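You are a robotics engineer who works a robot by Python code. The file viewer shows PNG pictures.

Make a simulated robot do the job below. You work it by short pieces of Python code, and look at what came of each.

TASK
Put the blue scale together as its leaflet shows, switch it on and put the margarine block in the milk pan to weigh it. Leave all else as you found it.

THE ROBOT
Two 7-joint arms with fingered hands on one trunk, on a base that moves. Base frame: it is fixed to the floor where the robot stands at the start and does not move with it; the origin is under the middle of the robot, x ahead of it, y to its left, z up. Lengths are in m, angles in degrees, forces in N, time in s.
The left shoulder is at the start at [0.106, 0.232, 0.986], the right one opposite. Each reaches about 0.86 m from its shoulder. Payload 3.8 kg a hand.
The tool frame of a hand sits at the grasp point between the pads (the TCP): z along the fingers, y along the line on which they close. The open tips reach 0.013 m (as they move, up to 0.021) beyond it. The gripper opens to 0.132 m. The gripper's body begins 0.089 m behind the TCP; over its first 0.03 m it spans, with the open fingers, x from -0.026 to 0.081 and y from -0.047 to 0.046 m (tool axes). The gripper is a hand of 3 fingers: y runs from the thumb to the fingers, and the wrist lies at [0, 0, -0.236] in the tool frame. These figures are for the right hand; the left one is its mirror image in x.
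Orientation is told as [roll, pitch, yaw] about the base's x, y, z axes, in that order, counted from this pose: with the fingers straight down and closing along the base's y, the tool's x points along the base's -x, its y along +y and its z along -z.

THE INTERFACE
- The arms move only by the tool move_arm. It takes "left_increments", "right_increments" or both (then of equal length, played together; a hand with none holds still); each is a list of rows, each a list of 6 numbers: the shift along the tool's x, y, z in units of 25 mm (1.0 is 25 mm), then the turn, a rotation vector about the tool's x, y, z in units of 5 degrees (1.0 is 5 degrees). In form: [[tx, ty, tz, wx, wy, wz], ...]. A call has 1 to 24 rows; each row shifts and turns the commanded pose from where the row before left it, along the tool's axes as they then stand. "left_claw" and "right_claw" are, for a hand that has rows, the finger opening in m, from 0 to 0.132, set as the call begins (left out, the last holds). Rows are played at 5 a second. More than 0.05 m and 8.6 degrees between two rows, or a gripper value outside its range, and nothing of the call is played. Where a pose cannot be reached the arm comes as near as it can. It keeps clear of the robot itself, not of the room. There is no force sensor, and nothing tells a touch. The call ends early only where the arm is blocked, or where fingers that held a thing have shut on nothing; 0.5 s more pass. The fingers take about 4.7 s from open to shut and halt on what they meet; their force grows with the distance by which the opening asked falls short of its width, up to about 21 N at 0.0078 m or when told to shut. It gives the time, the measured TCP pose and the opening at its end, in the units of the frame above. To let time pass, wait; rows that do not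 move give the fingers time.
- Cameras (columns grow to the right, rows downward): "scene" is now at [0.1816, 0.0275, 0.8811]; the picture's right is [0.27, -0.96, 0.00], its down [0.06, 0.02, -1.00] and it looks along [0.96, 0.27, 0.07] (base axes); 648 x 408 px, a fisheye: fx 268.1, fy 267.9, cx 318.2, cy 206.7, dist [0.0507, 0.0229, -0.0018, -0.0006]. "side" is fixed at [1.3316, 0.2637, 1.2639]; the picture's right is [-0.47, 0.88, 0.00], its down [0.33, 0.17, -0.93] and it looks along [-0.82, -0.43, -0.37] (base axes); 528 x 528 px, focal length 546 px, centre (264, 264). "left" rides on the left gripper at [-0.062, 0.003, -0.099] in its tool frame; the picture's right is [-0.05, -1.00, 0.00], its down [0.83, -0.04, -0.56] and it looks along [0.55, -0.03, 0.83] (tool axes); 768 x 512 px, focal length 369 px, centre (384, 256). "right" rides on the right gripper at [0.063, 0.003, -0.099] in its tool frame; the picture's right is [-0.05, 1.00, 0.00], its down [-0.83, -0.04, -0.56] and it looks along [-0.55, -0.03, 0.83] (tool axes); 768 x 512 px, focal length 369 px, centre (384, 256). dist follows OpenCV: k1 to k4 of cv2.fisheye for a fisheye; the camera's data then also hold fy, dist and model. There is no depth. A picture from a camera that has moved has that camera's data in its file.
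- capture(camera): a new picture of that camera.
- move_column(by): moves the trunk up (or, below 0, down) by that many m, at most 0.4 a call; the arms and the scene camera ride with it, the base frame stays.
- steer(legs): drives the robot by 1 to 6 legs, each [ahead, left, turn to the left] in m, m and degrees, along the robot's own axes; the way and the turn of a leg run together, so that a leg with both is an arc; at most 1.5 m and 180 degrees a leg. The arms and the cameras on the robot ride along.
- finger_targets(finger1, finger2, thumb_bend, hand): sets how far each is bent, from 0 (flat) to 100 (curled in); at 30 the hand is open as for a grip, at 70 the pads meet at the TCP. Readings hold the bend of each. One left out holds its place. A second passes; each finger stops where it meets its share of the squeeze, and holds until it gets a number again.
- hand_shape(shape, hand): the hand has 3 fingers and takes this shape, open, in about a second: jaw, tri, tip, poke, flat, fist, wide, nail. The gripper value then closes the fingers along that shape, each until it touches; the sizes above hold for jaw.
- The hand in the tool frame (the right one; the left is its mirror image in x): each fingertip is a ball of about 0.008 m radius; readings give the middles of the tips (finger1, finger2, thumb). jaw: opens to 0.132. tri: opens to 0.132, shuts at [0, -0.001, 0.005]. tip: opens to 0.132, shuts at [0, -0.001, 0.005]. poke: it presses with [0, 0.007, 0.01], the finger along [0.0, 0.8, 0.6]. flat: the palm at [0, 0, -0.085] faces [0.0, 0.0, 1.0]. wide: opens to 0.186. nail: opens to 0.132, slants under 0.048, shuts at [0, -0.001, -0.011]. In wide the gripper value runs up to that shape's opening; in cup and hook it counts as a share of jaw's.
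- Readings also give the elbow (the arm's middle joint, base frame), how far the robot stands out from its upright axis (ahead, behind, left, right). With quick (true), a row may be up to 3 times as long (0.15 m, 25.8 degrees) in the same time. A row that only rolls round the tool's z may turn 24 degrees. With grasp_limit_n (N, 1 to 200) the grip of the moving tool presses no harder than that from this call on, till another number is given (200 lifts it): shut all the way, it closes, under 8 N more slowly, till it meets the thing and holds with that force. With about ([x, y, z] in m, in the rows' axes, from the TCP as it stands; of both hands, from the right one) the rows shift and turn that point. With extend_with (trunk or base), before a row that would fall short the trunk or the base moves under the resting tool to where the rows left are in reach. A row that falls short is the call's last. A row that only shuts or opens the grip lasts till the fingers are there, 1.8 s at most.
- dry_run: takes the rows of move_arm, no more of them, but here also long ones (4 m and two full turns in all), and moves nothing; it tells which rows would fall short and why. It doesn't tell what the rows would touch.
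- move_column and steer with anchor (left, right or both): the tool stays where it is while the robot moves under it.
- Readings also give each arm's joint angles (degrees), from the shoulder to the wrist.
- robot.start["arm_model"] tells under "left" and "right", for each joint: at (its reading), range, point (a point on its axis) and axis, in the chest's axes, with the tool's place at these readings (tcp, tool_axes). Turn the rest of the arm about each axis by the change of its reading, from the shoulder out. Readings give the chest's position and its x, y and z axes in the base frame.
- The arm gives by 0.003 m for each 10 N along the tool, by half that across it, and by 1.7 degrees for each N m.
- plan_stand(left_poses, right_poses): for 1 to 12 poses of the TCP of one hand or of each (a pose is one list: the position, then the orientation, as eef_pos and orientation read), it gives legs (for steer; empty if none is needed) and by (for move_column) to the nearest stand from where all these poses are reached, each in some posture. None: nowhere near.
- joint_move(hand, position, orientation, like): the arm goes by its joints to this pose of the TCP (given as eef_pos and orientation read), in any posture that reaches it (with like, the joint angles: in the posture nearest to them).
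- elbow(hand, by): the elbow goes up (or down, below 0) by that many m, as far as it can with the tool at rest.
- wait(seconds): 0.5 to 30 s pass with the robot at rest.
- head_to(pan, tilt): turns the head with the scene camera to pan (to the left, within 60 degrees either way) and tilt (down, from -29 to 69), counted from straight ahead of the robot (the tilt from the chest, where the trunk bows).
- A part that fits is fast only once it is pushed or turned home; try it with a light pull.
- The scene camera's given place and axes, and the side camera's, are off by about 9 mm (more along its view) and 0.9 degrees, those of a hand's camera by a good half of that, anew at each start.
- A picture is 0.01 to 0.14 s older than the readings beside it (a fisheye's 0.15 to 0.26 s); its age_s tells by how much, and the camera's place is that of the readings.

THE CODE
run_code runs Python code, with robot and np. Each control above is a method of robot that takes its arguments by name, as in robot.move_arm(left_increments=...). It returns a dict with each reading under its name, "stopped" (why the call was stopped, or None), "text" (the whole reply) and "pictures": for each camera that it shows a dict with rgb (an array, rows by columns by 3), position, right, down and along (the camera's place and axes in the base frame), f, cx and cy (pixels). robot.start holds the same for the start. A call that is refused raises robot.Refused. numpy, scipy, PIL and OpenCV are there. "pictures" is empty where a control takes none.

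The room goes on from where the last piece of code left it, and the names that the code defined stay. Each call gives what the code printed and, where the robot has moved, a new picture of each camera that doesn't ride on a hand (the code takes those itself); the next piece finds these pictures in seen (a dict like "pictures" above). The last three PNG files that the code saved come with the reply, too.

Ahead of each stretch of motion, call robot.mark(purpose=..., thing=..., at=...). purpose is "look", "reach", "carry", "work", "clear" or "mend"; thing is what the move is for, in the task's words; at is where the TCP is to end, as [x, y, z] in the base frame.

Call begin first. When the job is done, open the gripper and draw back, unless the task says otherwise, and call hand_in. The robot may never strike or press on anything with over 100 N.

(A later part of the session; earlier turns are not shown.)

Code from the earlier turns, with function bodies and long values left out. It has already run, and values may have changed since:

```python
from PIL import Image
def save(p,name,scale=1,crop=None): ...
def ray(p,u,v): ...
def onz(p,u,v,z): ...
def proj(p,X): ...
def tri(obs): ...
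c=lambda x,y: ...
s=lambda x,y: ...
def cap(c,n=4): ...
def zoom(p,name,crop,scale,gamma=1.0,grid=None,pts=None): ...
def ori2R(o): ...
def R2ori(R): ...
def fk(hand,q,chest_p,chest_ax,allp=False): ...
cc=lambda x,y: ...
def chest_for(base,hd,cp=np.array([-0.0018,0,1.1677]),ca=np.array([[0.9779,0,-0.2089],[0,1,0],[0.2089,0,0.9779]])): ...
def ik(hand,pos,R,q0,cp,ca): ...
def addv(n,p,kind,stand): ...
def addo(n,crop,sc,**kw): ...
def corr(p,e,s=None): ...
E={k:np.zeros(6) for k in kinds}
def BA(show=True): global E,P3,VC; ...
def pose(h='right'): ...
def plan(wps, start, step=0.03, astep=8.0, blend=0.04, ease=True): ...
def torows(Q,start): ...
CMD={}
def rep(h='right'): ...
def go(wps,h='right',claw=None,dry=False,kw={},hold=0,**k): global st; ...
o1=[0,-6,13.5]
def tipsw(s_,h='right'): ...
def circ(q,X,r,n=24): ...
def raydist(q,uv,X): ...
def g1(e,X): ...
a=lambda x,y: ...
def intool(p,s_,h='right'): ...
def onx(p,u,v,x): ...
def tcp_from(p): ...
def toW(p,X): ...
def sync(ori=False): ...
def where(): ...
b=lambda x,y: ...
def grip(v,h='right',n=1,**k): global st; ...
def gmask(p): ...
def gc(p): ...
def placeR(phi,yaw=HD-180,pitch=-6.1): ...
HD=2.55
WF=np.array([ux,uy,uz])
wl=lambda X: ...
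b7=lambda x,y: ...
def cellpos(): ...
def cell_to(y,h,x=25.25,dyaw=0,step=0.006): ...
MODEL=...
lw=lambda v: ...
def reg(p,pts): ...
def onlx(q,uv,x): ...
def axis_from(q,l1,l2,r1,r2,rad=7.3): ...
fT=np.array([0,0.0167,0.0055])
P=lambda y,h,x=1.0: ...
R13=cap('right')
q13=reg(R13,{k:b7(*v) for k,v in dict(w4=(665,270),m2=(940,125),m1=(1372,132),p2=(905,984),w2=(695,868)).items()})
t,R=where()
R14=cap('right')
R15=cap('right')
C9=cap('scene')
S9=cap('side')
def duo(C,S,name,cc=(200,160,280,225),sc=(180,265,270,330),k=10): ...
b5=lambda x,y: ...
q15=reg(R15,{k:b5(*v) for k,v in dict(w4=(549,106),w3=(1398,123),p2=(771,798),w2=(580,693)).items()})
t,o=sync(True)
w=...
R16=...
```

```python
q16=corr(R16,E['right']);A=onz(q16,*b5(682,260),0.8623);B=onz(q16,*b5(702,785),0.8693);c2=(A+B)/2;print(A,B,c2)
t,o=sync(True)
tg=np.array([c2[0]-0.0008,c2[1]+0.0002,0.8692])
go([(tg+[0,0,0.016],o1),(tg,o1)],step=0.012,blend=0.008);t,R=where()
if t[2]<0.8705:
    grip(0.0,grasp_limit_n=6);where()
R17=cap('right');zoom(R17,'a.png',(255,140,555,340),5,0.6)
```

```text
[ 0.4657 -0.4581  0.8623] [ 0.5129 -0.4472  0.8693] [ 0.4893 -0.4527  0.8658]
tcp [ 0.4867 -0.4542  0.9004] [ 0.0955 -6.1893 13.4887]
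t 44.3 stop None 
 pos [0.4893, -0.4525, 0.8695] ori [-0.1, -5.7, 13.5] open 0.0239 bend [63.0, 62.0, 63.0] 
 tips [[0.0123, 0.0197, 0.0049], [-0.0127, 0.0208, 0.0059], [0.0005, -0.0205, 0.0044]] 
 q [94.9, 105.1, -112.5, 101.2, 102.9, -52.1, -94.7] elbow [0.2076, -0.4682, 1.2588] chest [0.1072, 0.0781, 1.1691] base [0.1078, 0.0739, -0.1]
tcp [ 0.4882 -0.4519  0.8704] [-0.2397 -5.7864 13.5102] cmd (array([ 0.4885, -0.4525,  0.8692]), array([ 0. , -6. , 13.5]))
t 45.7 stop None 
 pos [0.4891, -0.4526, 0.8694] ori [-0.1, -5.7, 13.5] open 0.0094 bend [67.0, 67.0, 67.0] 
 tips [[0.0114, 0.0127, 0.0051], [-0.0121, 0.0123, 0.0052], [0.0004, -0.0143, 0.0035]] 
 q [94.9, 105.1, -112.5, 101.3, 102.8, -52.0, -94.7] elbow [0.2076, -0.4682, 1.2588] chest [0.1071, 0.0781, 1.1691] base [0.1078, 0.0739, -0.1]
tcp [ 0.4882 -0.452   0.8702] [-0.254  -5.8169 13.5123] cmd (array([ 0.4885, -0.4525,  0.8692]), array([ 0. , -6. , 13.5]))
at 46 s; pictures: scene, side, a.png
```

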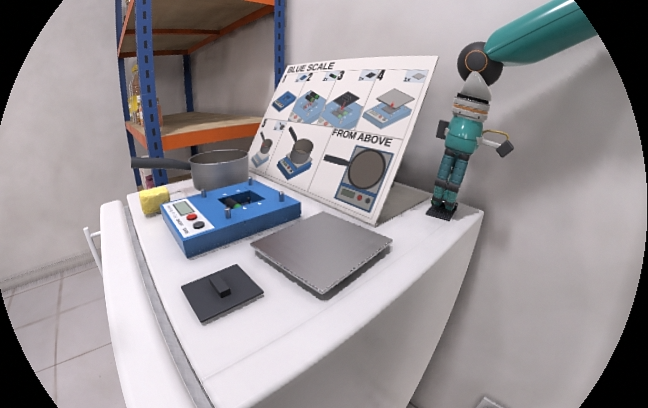

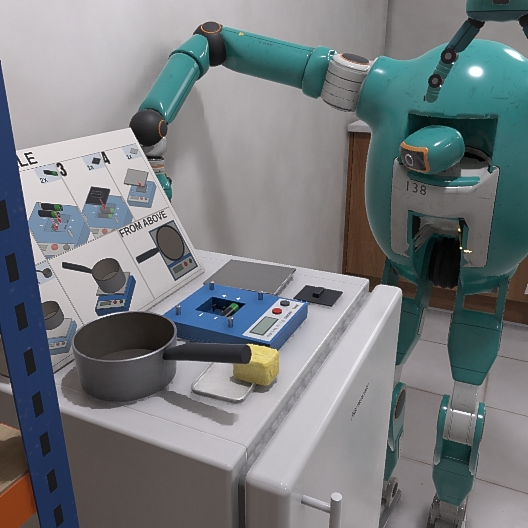

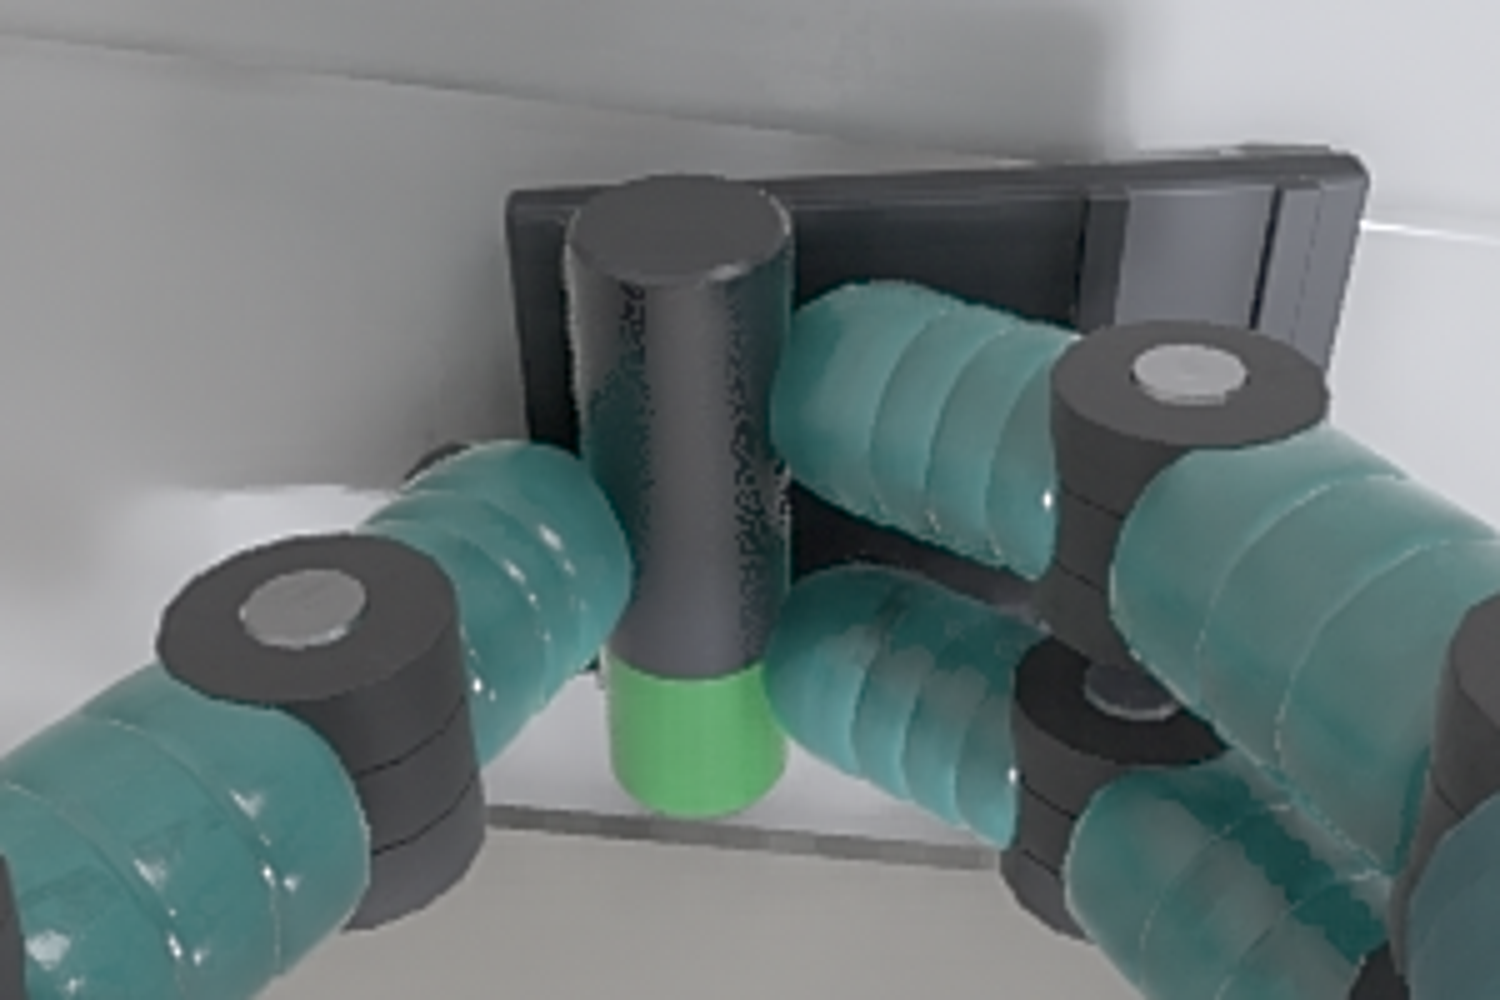

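```python
q17=corr(R17,E['right']);t17,Rr17=tcp_from(R17)
A=onz(q17,*b(680,229),0.8625);B=onz(q17,*b(699,818),0.8695);print(A,B,np.linalg.norm((A-B)[:2]))
dA=np.linalg.norm(A-q17['position']);dB=np.linalg.norm(B-q17['position'])
AT=Rr17.T@(A-t17);BT=Rr17.T@(B-[0,0,0.007]-t17);upT=Rr17.T@np.array([0,0,0.007])
Rp,op=placeR(-12,yaw=HD-180+0.6,pitch=-5.9);tp=lw([25.0,-12.7,17])-Rp@AT;print(tp,op,wl(tp+Rp@BT))
robot.mark(purpose='carry',thing='second battery of the blue scale',at=[float(tp[0]),float(tp[1]),0.889])
t,o=sync(True)
go([(t+[-0.003,0.001,0.022],o1)],step=0.01)
g_=gc(cap('right',1));print(gc(R17),g_)
if np.abs(g_-gc(R17))[:2].max()<3:
    w=[((0.465,-0.41,0.93),(0,-6,5)),((0.50,-0.27,0.95),(0,-6,-40)),((0.66,-0.175,0.945),(op[0]*.8,-6,-150)),(tp,op)]
    print(len(plan(w,CMD['right'],astep=8.5,blend=0.05,step=0.032)))
    go(w,astep=8.5,blend=0.05,step=0.032);where();cellpos()
R18=cap('right');zoom(R18,'a.png',(215,100,555,340),4.5,0.6)
```

```text
[ 0.4654 -0.4572  0.8625] [ 0.513  -0.4465  0.8695] 0.04879283628297066
[ 0.6904 -0.1687  0.9047] [  12.0641   -5.8954 -178.0942] [-23.79 -12.41  17.01]
tcp [ 0.4882 -0.452   0.8702] [-0.254  -5.8169 13.5123]
t 46.9 stop None 
 pos [0.4858, -0.4507, 0.891] ori [0.1, -6.2, 13.5] open 0.0086 bend [67.0, 67.0, 67.0] 
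 tips [[0.0114, 0.0127, 0.0051], [-0.0121, 0.0123, 0.0052], [0.0004, -0.0143, 0.0035]] 
 q [96.4, 107.8, -110.5, 102.9, 103.0, -55.3, -94.9] elbow [0.1957, -0.469, 1.2621] chest [0.1072, 0.0781, 1.1691] base [0.1078, 0.0739, -0.1]
[394.1006 287.7217 805.    ] [393.9424 286.8961 799.    ]
25
t 52.9 stop None 
 pos [0.6893, -0.1676, 0.9057] ori [12.1, -6.1, -178.1] open 0.0085 bend [67.0, 67.0, 67.0] 
 tips [[0.0114, 0.0127, 0.0051], [-0.0121, 0.0123, 0.0052], [0.0004, -0.0143, 0.0035]] 
 q [103.9, 43.9, -103.0, 61.0, 104.8, -82.6, 122.5] elbow [0.4599, -0.2536, 1.2207] chest [0.1072, 0.0783, 1.1692] base [0.1078, 0.0739, -0.1]
tcp [ 0.6925 -0.1692  0.9054] [  12.0637   -6.1126 -178.0592] cmd (array([ 0.6904, -0.1687,  0.9047]), array([  12.0641,   -5.8954, -178.0942]))
cell [ 27.07 -13.25  17.63] [-21.72 -12.99  17.82]
at 53 s; pictures: scene, side, a.png
```

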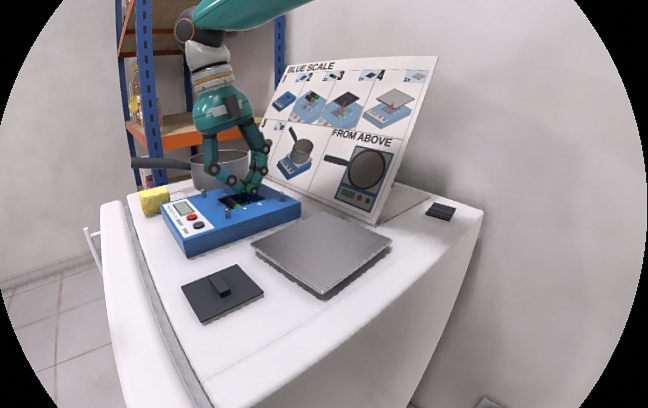

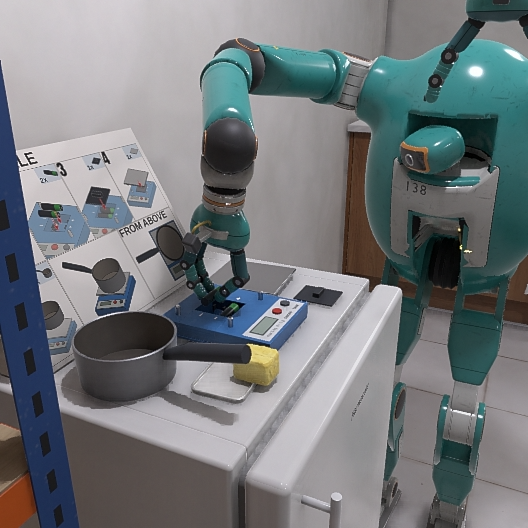

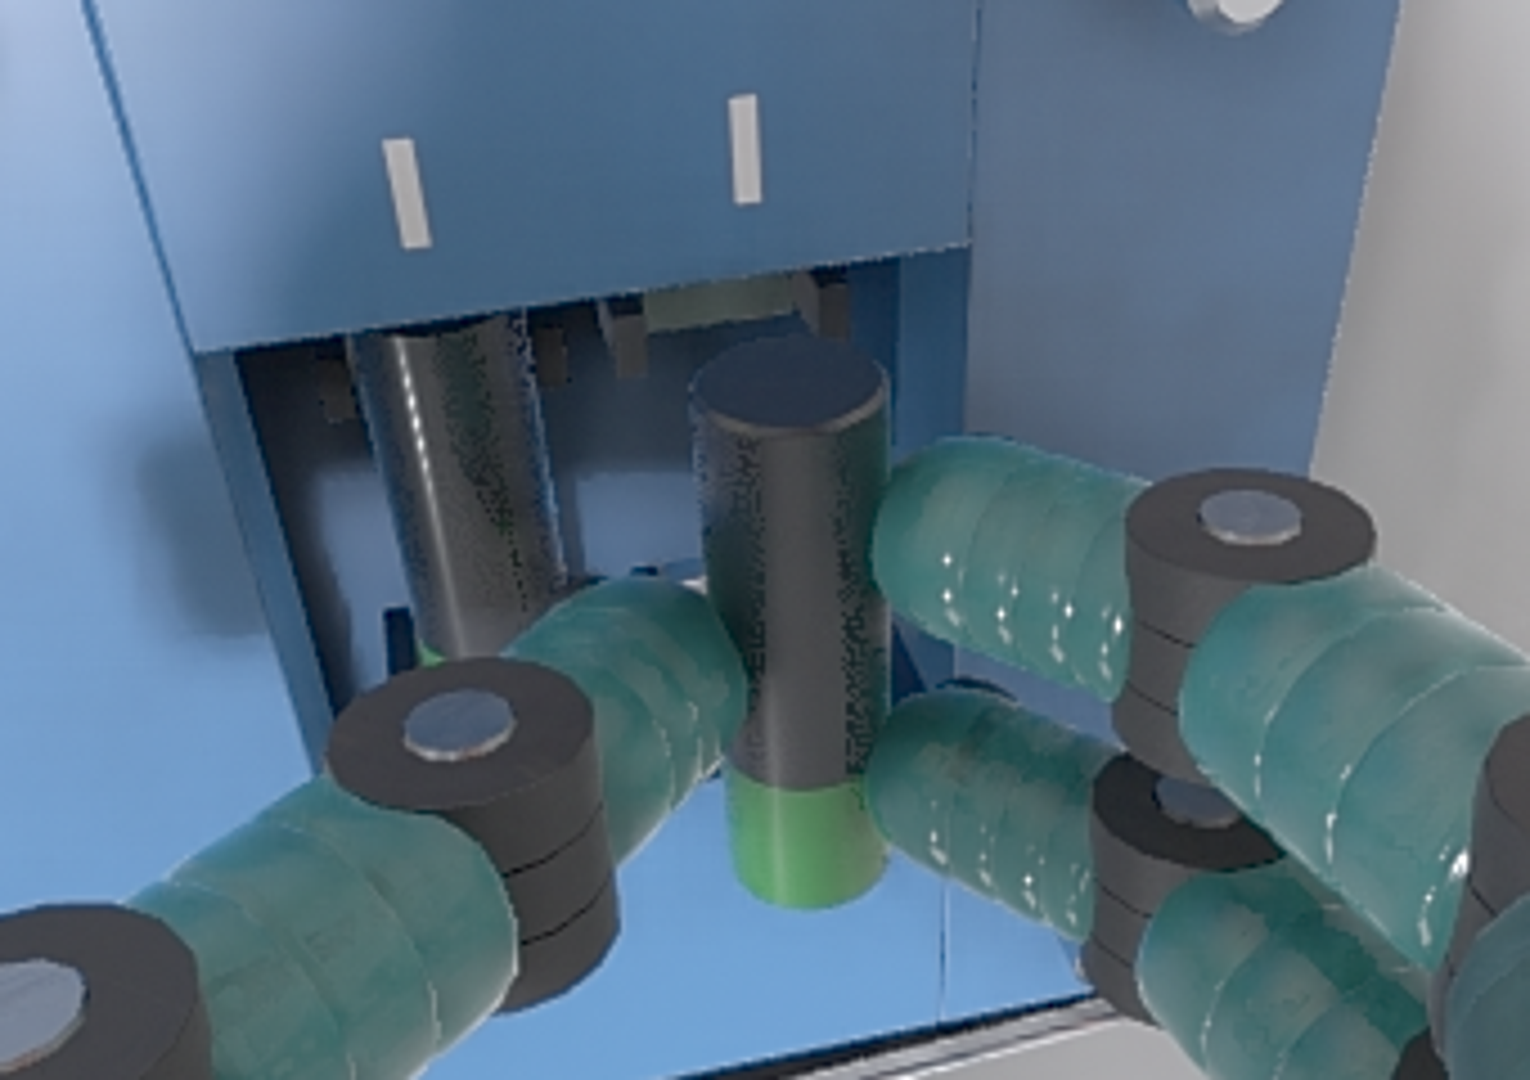

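```python
def blob(p,uv,hw=9,hh=20):
    x0,y0=int(uv[0])-hw,int(uv[1])-hh;a_=p['rgb'][y0:y0+2*hh,x0:x0+2*hw,0]
    lo=np.median(a_);hi=np.percentile(a_,95);m=np.clip((a_-lo)/(hi-lo)*2-0.5,0,1);yy,xx=np.mgrid[:2*hh,:2*hw]
    return np.array([x0+0.5+(m*xx).sum()/m.sum(),y0+0.5+(m*yy).sum()/m.sum()])
def autoreg(p):
    q=corr(p,E['right']);pts={}
    for k in('m1','m2'): pts[k]=blob(p,blob(p,proj(q,lw(MODEL[k]))))
    return reg(p,pts)
b4=lambda x,y:(215+x/4.5,100+y/4.5)
def cellvis(p):
    q=autoreg(p);t,R=tcp_from(p)
    o,d=ray(q,*b4(789,382));A=wl(o+d*dA);o,d=ray(q,*b4(808,909));B=wl(o+d*dB-R@upT);print('cell',A,B);return A,B
def cell_to(p,y,h,x=24.9,dyaw=0,step=0.005):
    t,o=sync(True);A,B=cellvis(p)
    d=np.array([x-A[0],y-(A[1]+B[1])/2,h-(A[2]+B[2])/2])/1000
    go([(t+WF.T@(d*[1,1,0.6]),o+np.array([0,0,dyaw])),(t+WF.T@d,o+np.array([0,0,dyaw]))],step=step,blend=0.002);p=cap('right',2);cellvis(p);return p
reg(R18,{k:b4(*v) for k,v in dict(w4=(192,352),w3=(969,243),m1=(745,149),m2=(407,193)).items()})
R19=cell_to(R18,-12.7,9.0)
zoom(R19,'a.png',(215,100,555,340),4.5,0.6)
```

```text
reg [-1.79    0.9229 -1.4315] 0.3871975781594017
tcp [ 0.6925 -0.1692  0.9054] [  12.0637   -6.1126 -178.0592]
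reg [-1.695   0.9519 -1.4631] 0.3389995118785297
cell [ 25.68 -12.05  15.98] [-22.94 -11.99  15.89]
t 53.5 stop None 
 pos [0.6908, -0.1686, 0.897] ori [12.1, -6.1, -178.0] open 0.0085 bend [67.0, 67.0, 67.0] 
 tips [[0.0114, 0.0127, 0.0051], [-0.0121, 0.0123, 0.0052], [0.0004, -0.0143, 0.0035]] 
 q [103.3, 43.6, -103.0, 60.5, 104.5, -82.0, 122.3] elbow [0.4593, -0.2527, 1.2157] chest [0.107, 0.0781, 1.1692] base [0.1078, 0.0739, -0.1]
reg [-0.8692  0.0834 -1.2927] 0.25853619441215253
cell [ 26.09 -13.58   9.3 ] [-22.53 -13.63   9.16]
at 54 s; pictures: scene, side, a.png
```

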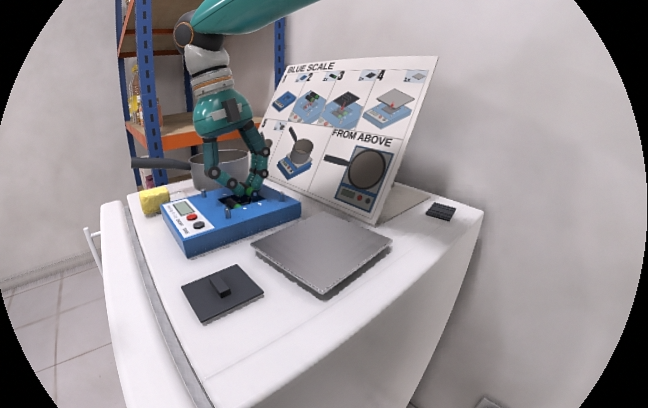

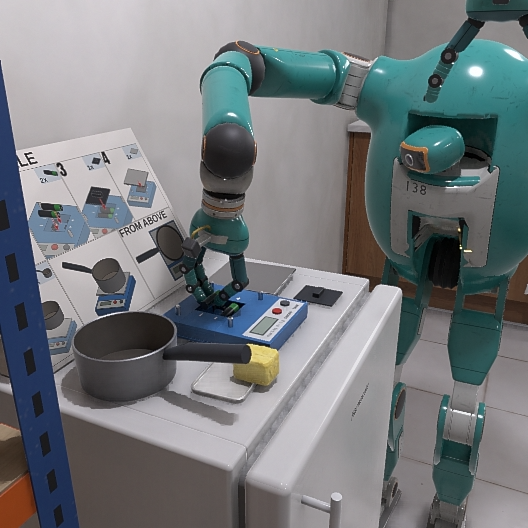

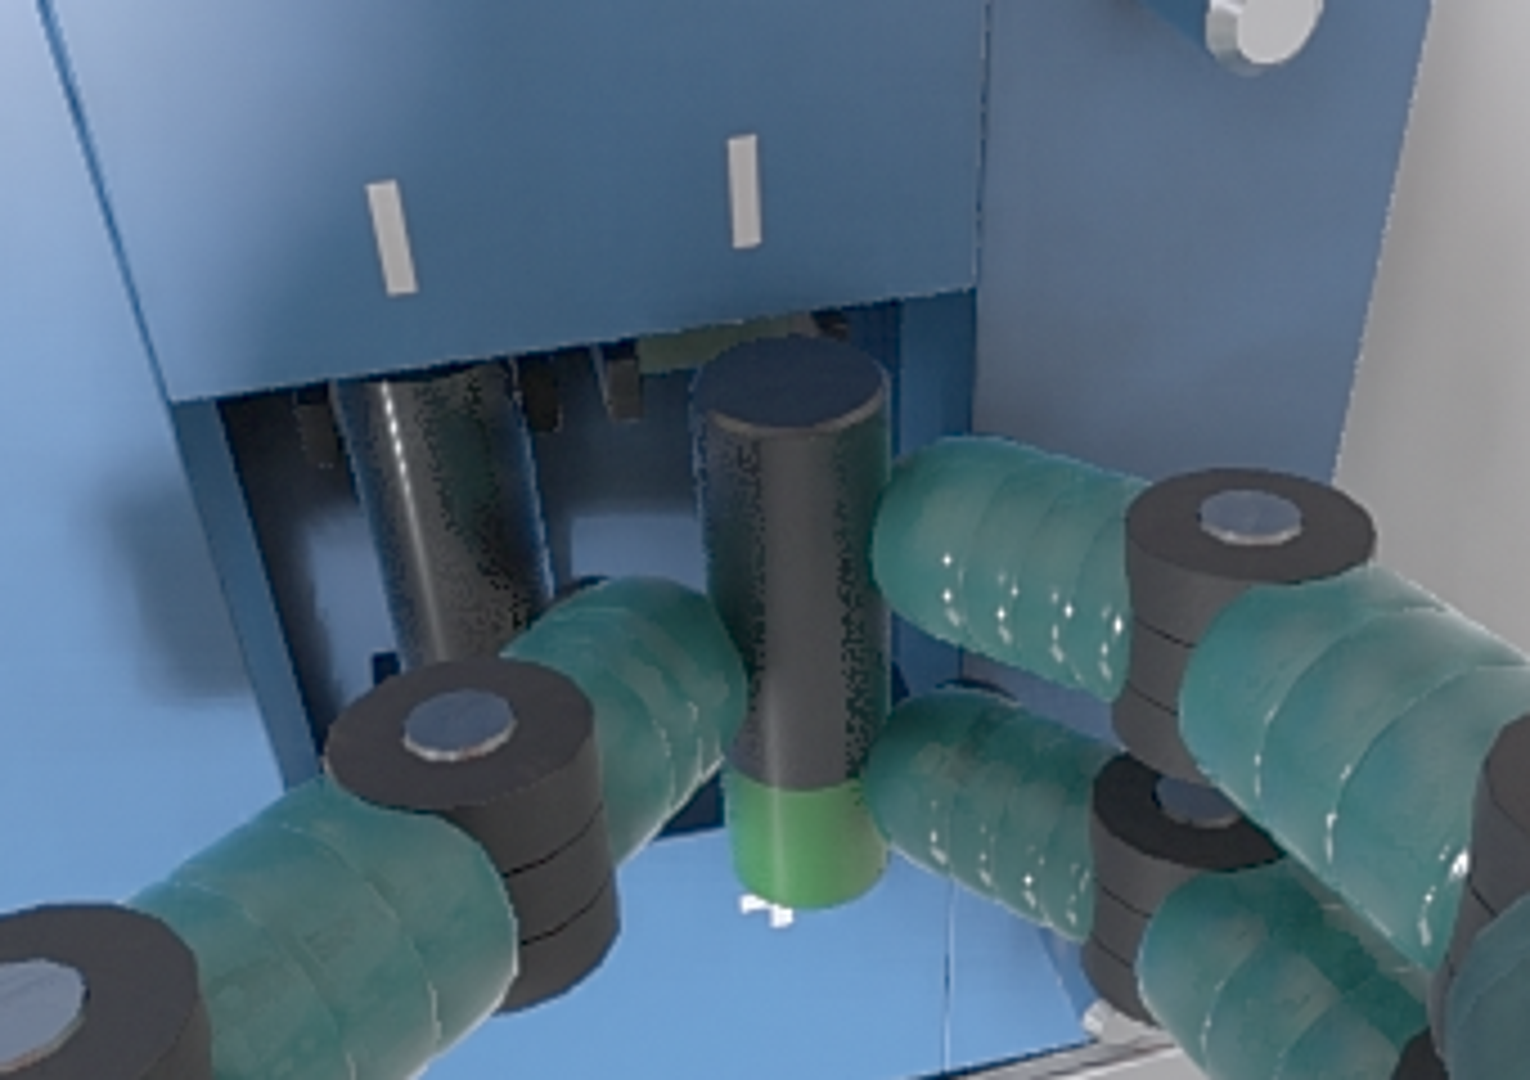

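```python
t,o=sync(True)
go([(t+WF.T@np.array([-0.0019,0.0010,-0.001]),o),(t+WF.T@np.array([-0.0019,0.0010,-0.0075]),o)],step=0.0023,blend=0.0005,ease=False)
R20=cap('right',2);A,B=cellvis(R20)
zoom(R20,'a.png',(215,100,555,340),4.5,0.6);duo(cap('scene'),cap('side'),'c.png')
```

```text
tcp [ 0.6921 -0.1699  0.8985] [  12.0801   -6.0514 -177.9267]
t 54.6 stop None 
 pos [0.6882, -0.1677, 0.8896] ori [12.1, -6.1, -178.0] open 0.0085 bend [67.0, 67.0, 67.0] 
 tips [[0.0114, 0.0127, 0.0051], [-0.0121, 0.0123, 0.0052], [0.0004, -0.0143, 0.0035]] 
 q [102.5, 43.6, -103.1, 61.3, 104.0, -81.2, 123.1] elbow [0.4586, -0.2508, 1.2143] chest [0.107, 0.0781, 1.1692] base [0.1078, 0.0739, -0.1]
reg [-0.3311  0.5949 -1.2265] 0.24529513716572915
cell [ 23.04 -12.75   0.42] [-25.58 -12.79   0.23]
at 55 s; pictures: scene, side, a.png, c.png
```

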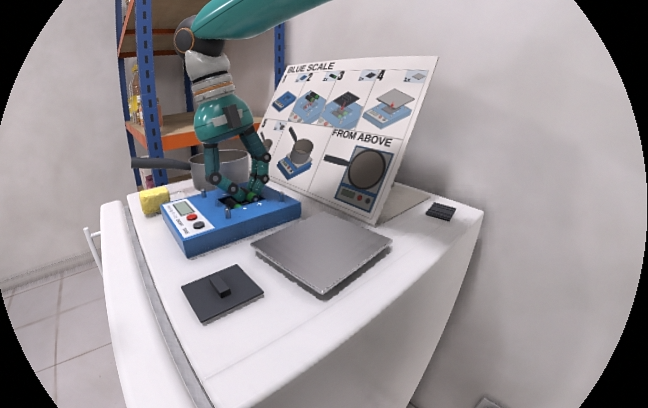

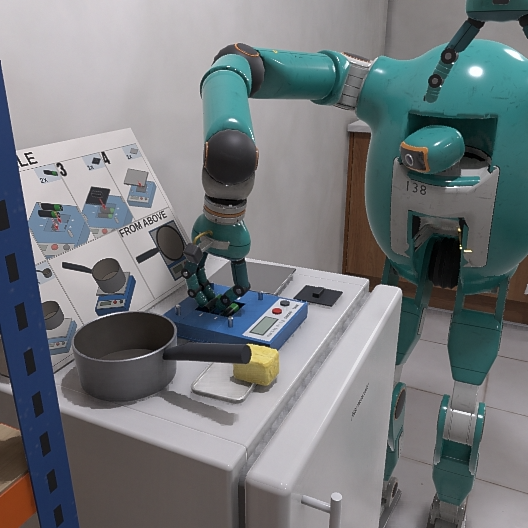

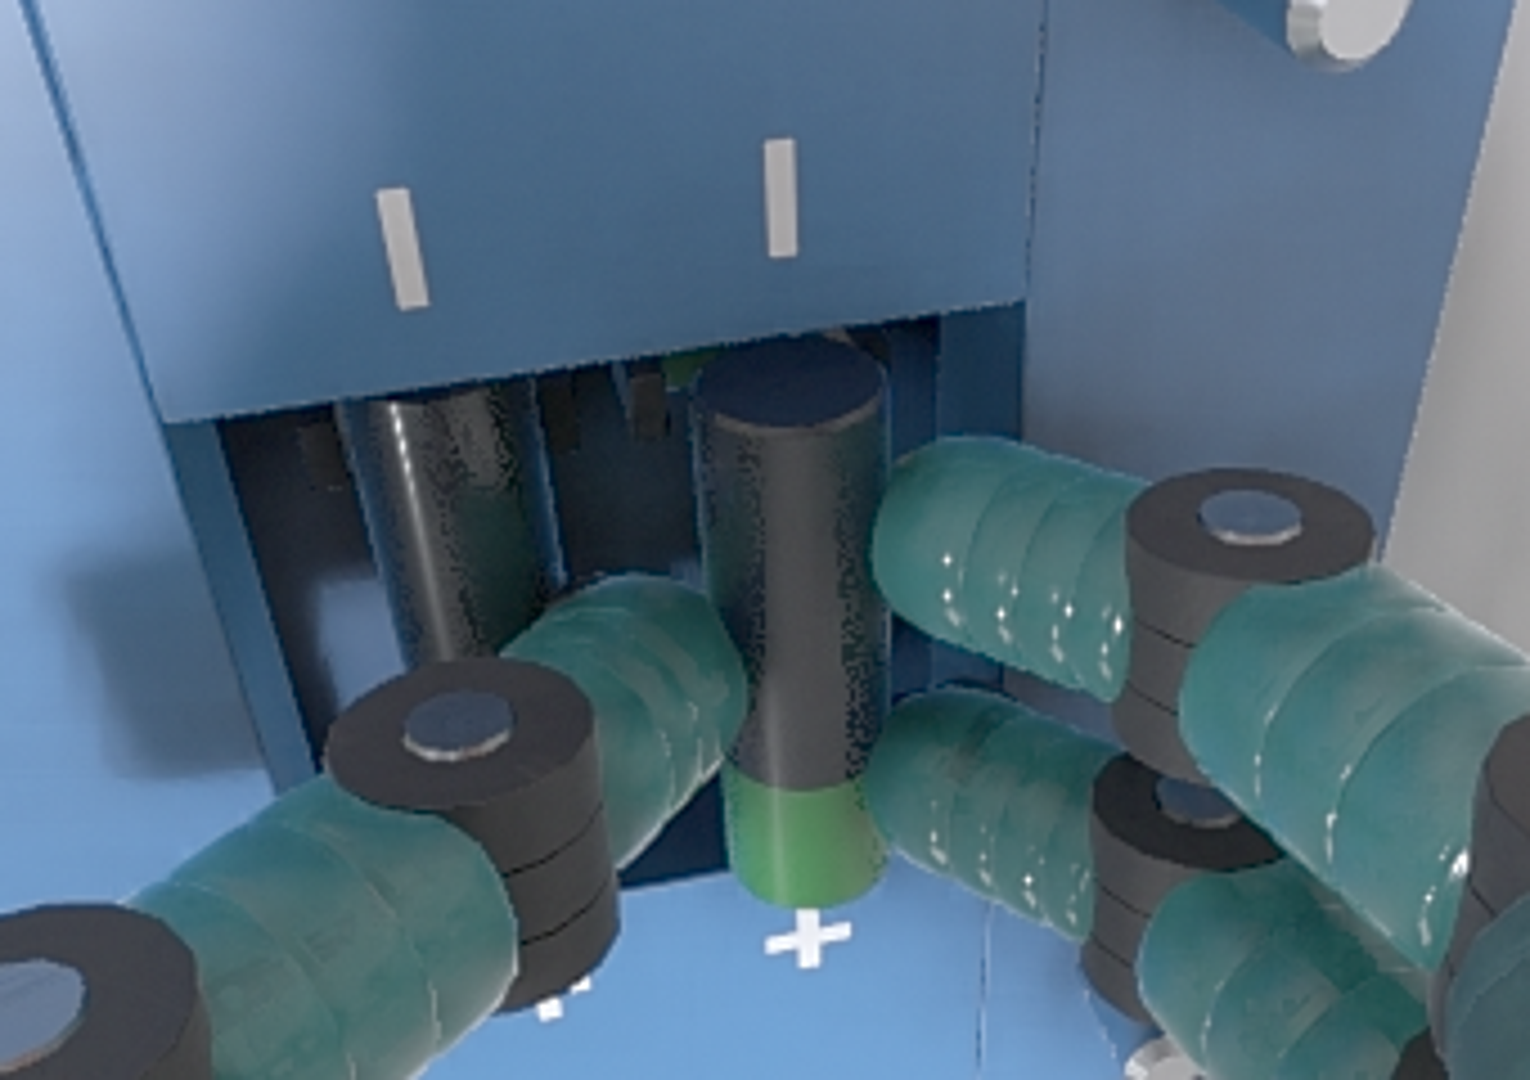

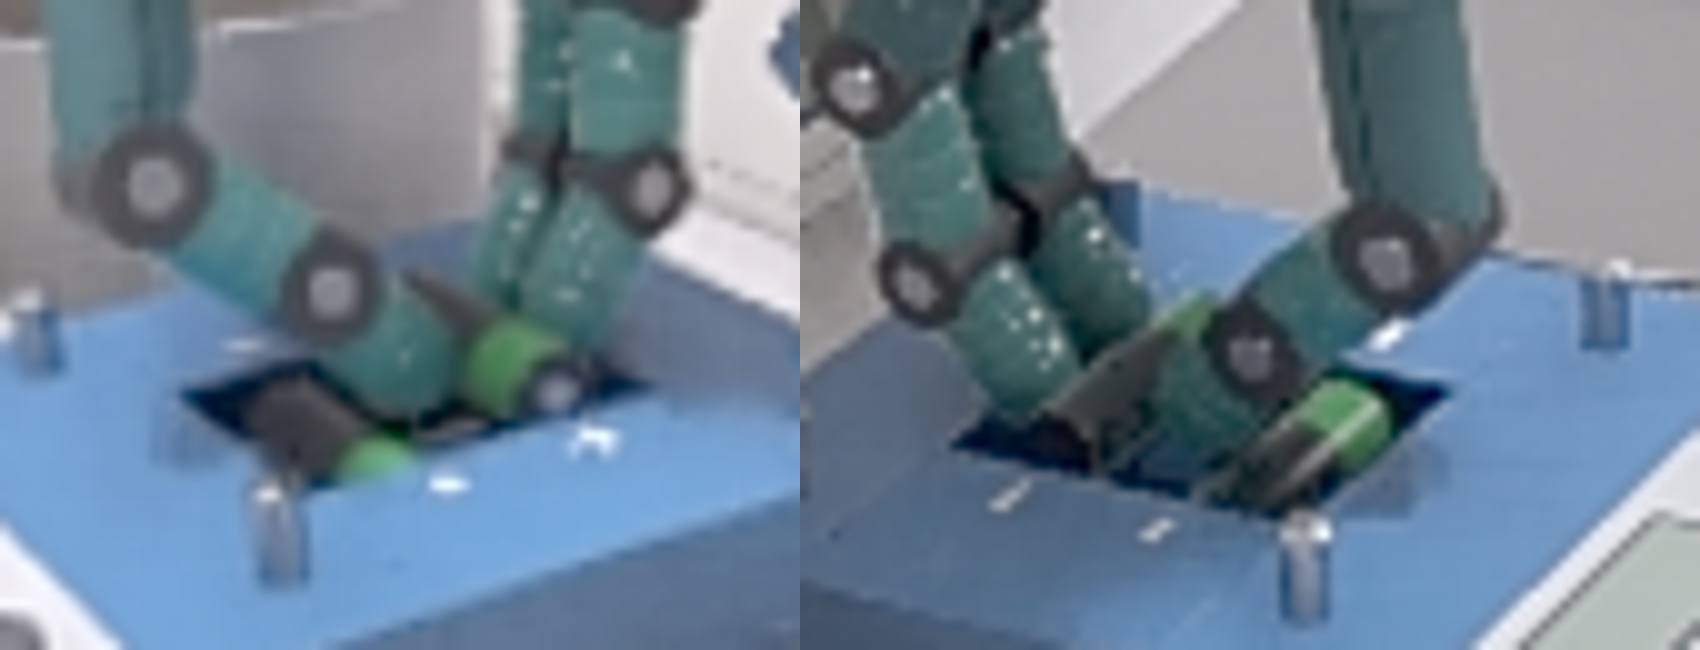

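```python
t,o=sync(True)
go([(t+WF.T@np.array([0.0012,0,-0.0003]),o)],ease=False)
A,B=cellvis(cap('right',2))
if 23.5<A[0]<25.6:
    grip(0.019)
R21=cap('right',3)
zoom(R21,'a.png',(215,100,555,340),4.5,0.6);duo(cap('scene'),cap('side'),'c.png')
```

```text
tcp [ 0.6885 -0.1697  0.8896] [  12.0485   -6.0006 -177.948 ]
t 55.0 stop None 
 pos [0.6892, -0.1675, 0.889] ori [12.1, -6.1, -178.0] open 0.0085 bend [67.0, 67.0, 67.0] 
 tips [[0.0114, 0.0127, 0.0051], [-0.0121, 0.0123, 0.0052], [0.0004, -0.0143, 0.0035]] 
 q [102.4, 43.3, -103.0, 60.7, 104.0, -81.3, 122.8] elbow [0.4614, -0.2488, 1.2089] chest [0.107, 0.0781, 1.1692] base [0.1078, 0.0739, -0.1]
reg [-0.7919  0.2137 -0.911 ] 0.18219967734283696
cell [ 24.55 -12.74   0.46] [-24.07 -12.77   0.19]
t 56.5 stop None 
 pos [0.6903, -0.1695, 0.8903] ori [12.1, -6.0, -178.0] open 0.0185 bend [65.0, 65.0, 64.0] 
 tips [[0.0121, 0.0163, 0.0056], [-0.0117, 0.0165, 0.0058], [-0.0007, -0.0176, 0.0025]] 
 q [102.5, 43.4, -103.0, 60.7, 104.0, -81.3, 122.7] elbow [0.4599, -0.2526, 1.2106] chest [0.1068, 0.0779, 1.1693] base [0.1078, 0.0739, -0.1]
at 57 s; pictures: scene, side, a.png, c.png
```

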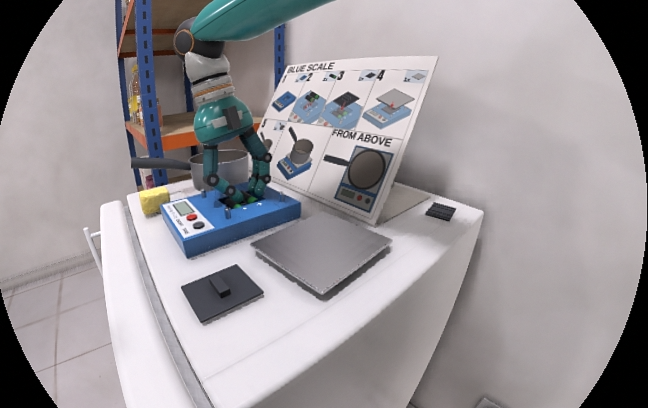

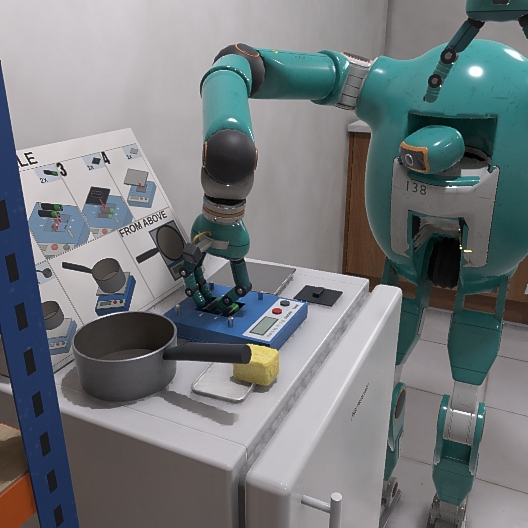

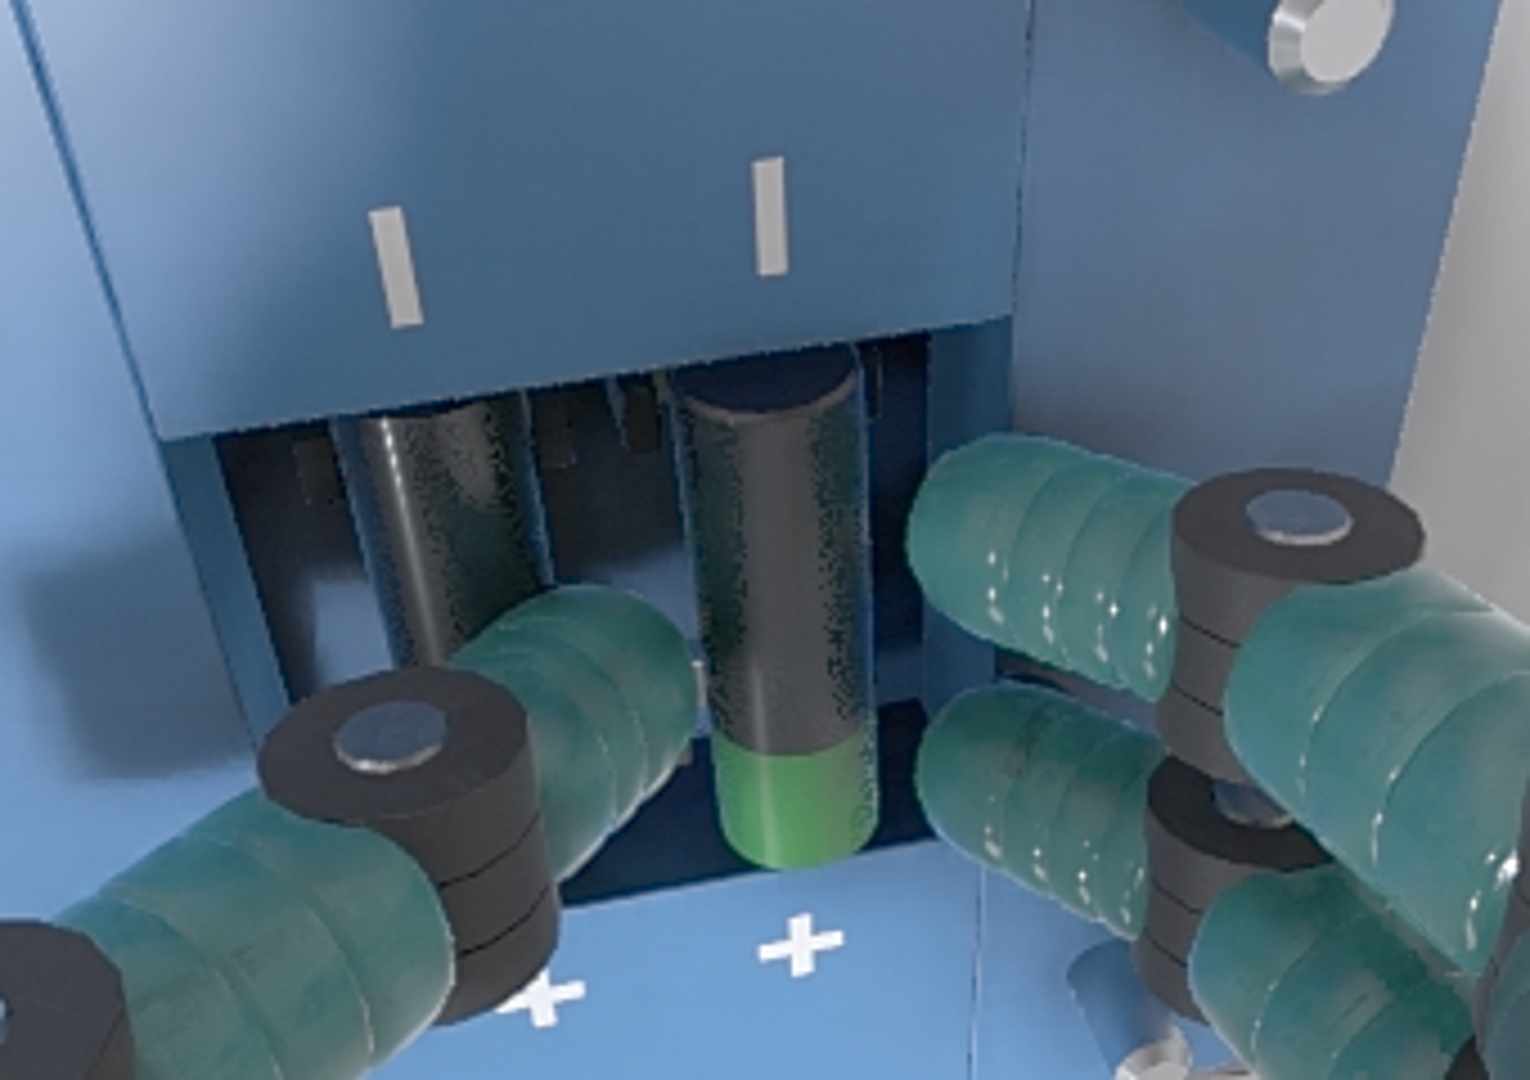

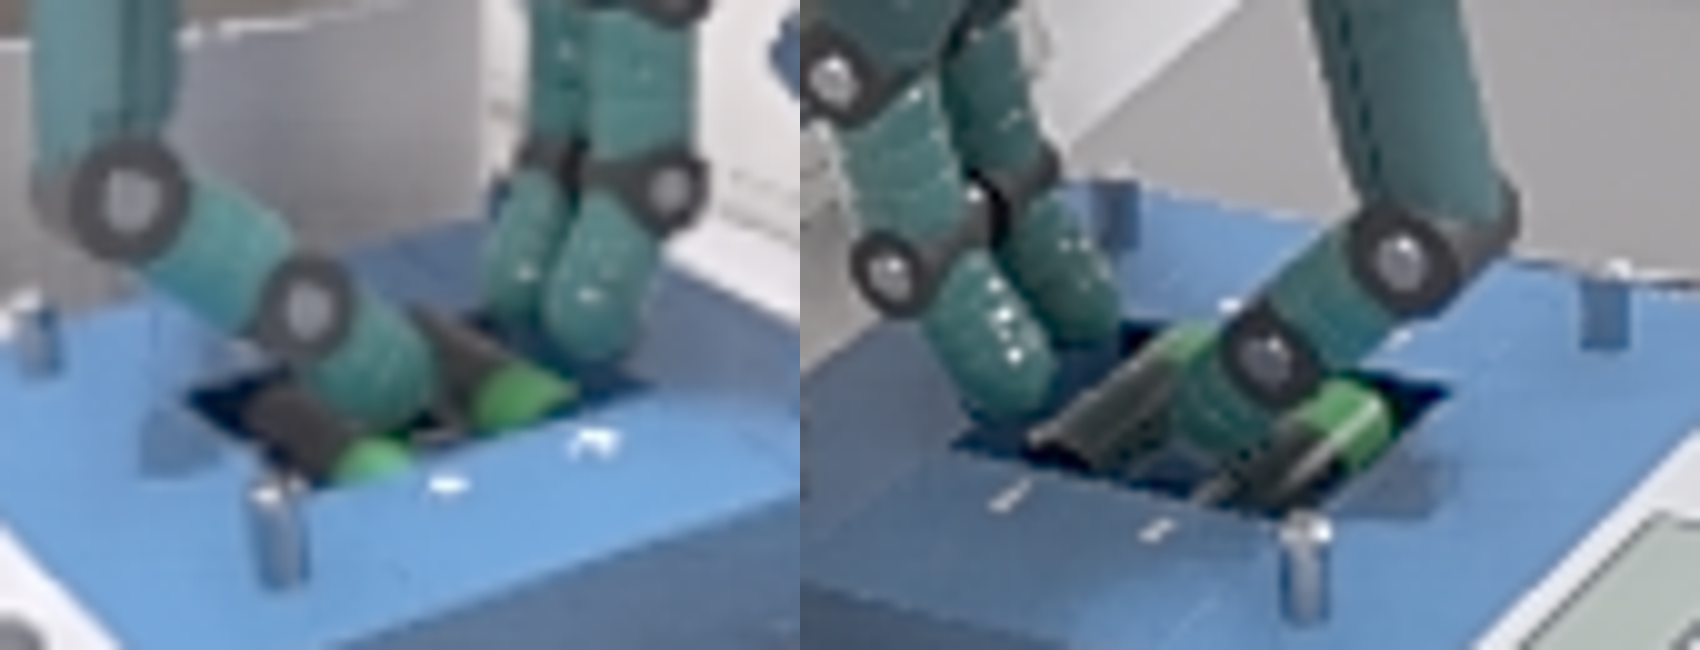

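```python
t,o=sync(True)
Rq,oq=placeR(9,pitch=-1.0);print(wl(t+ori2R(o)@fT))
P=lambda y,h,x=0.5:lw([x,y,h])-Rq@fT
robot.mark(purpose='work',thing='second battery of the blue scale',at=[float(v) for v in P(-13,3)])
go([(t+[0,0.002,0.018],o+[-4,1,0]),(P(-13.2,22),oq),(P(-13.3,12),oq),(P(-14.5,-2.5),oq)],step=0.005,blend=0.007,astep=6)
t,R=where();print(wl(t+R@fT))
R22=cap('right',3);q22=autoreg(R22)
zoom(R22,'a.png',(215,100,555,340),4.5,0.6);duo(cap('scene'),cap('side'),'c.png')
```

```text
tcp [ 0.6898 -0.1694  0.8907] [  12.1723   -6.0418 -178.0437]
[  0.69 -29.15   8.78]
t 59.4 stop None 
 pos [0.6871, -0.1541, 0.8889] ori [-8.8, -0.7, -177.1] open 0.0183 bend [67.0, 67.0, 64.0] 
 tips [[0.012, 0.014, 0.0048], [-0.0119, 0.0139, 0.0041], [-0.0004, -0.0185, 0.0044]] 
 q [97.3, 54.9, -95.1, 68.6, 112.9, -69.1, 115.6] elbow [0.4378, -0.3166, 1.2075] chest [0.1069, 0.0773, 1.1683] base [0.1078, 0.0739, -0.1]
tcp [ 0.689  -0.1544  0.8889] [  -8.9472   -0.6904 -177.0772] cmd (array([ 0.6887, -0.1566,  0.8857]), array([  -9.0012,   -0.9486, -177.0466]))
[  0.88 -12.24   0.79]
reg [-0.2062 -0.1591 -0.0607] 0.20663194317282318
at 59 s; pictures: scene, side, a.png, c.png
```

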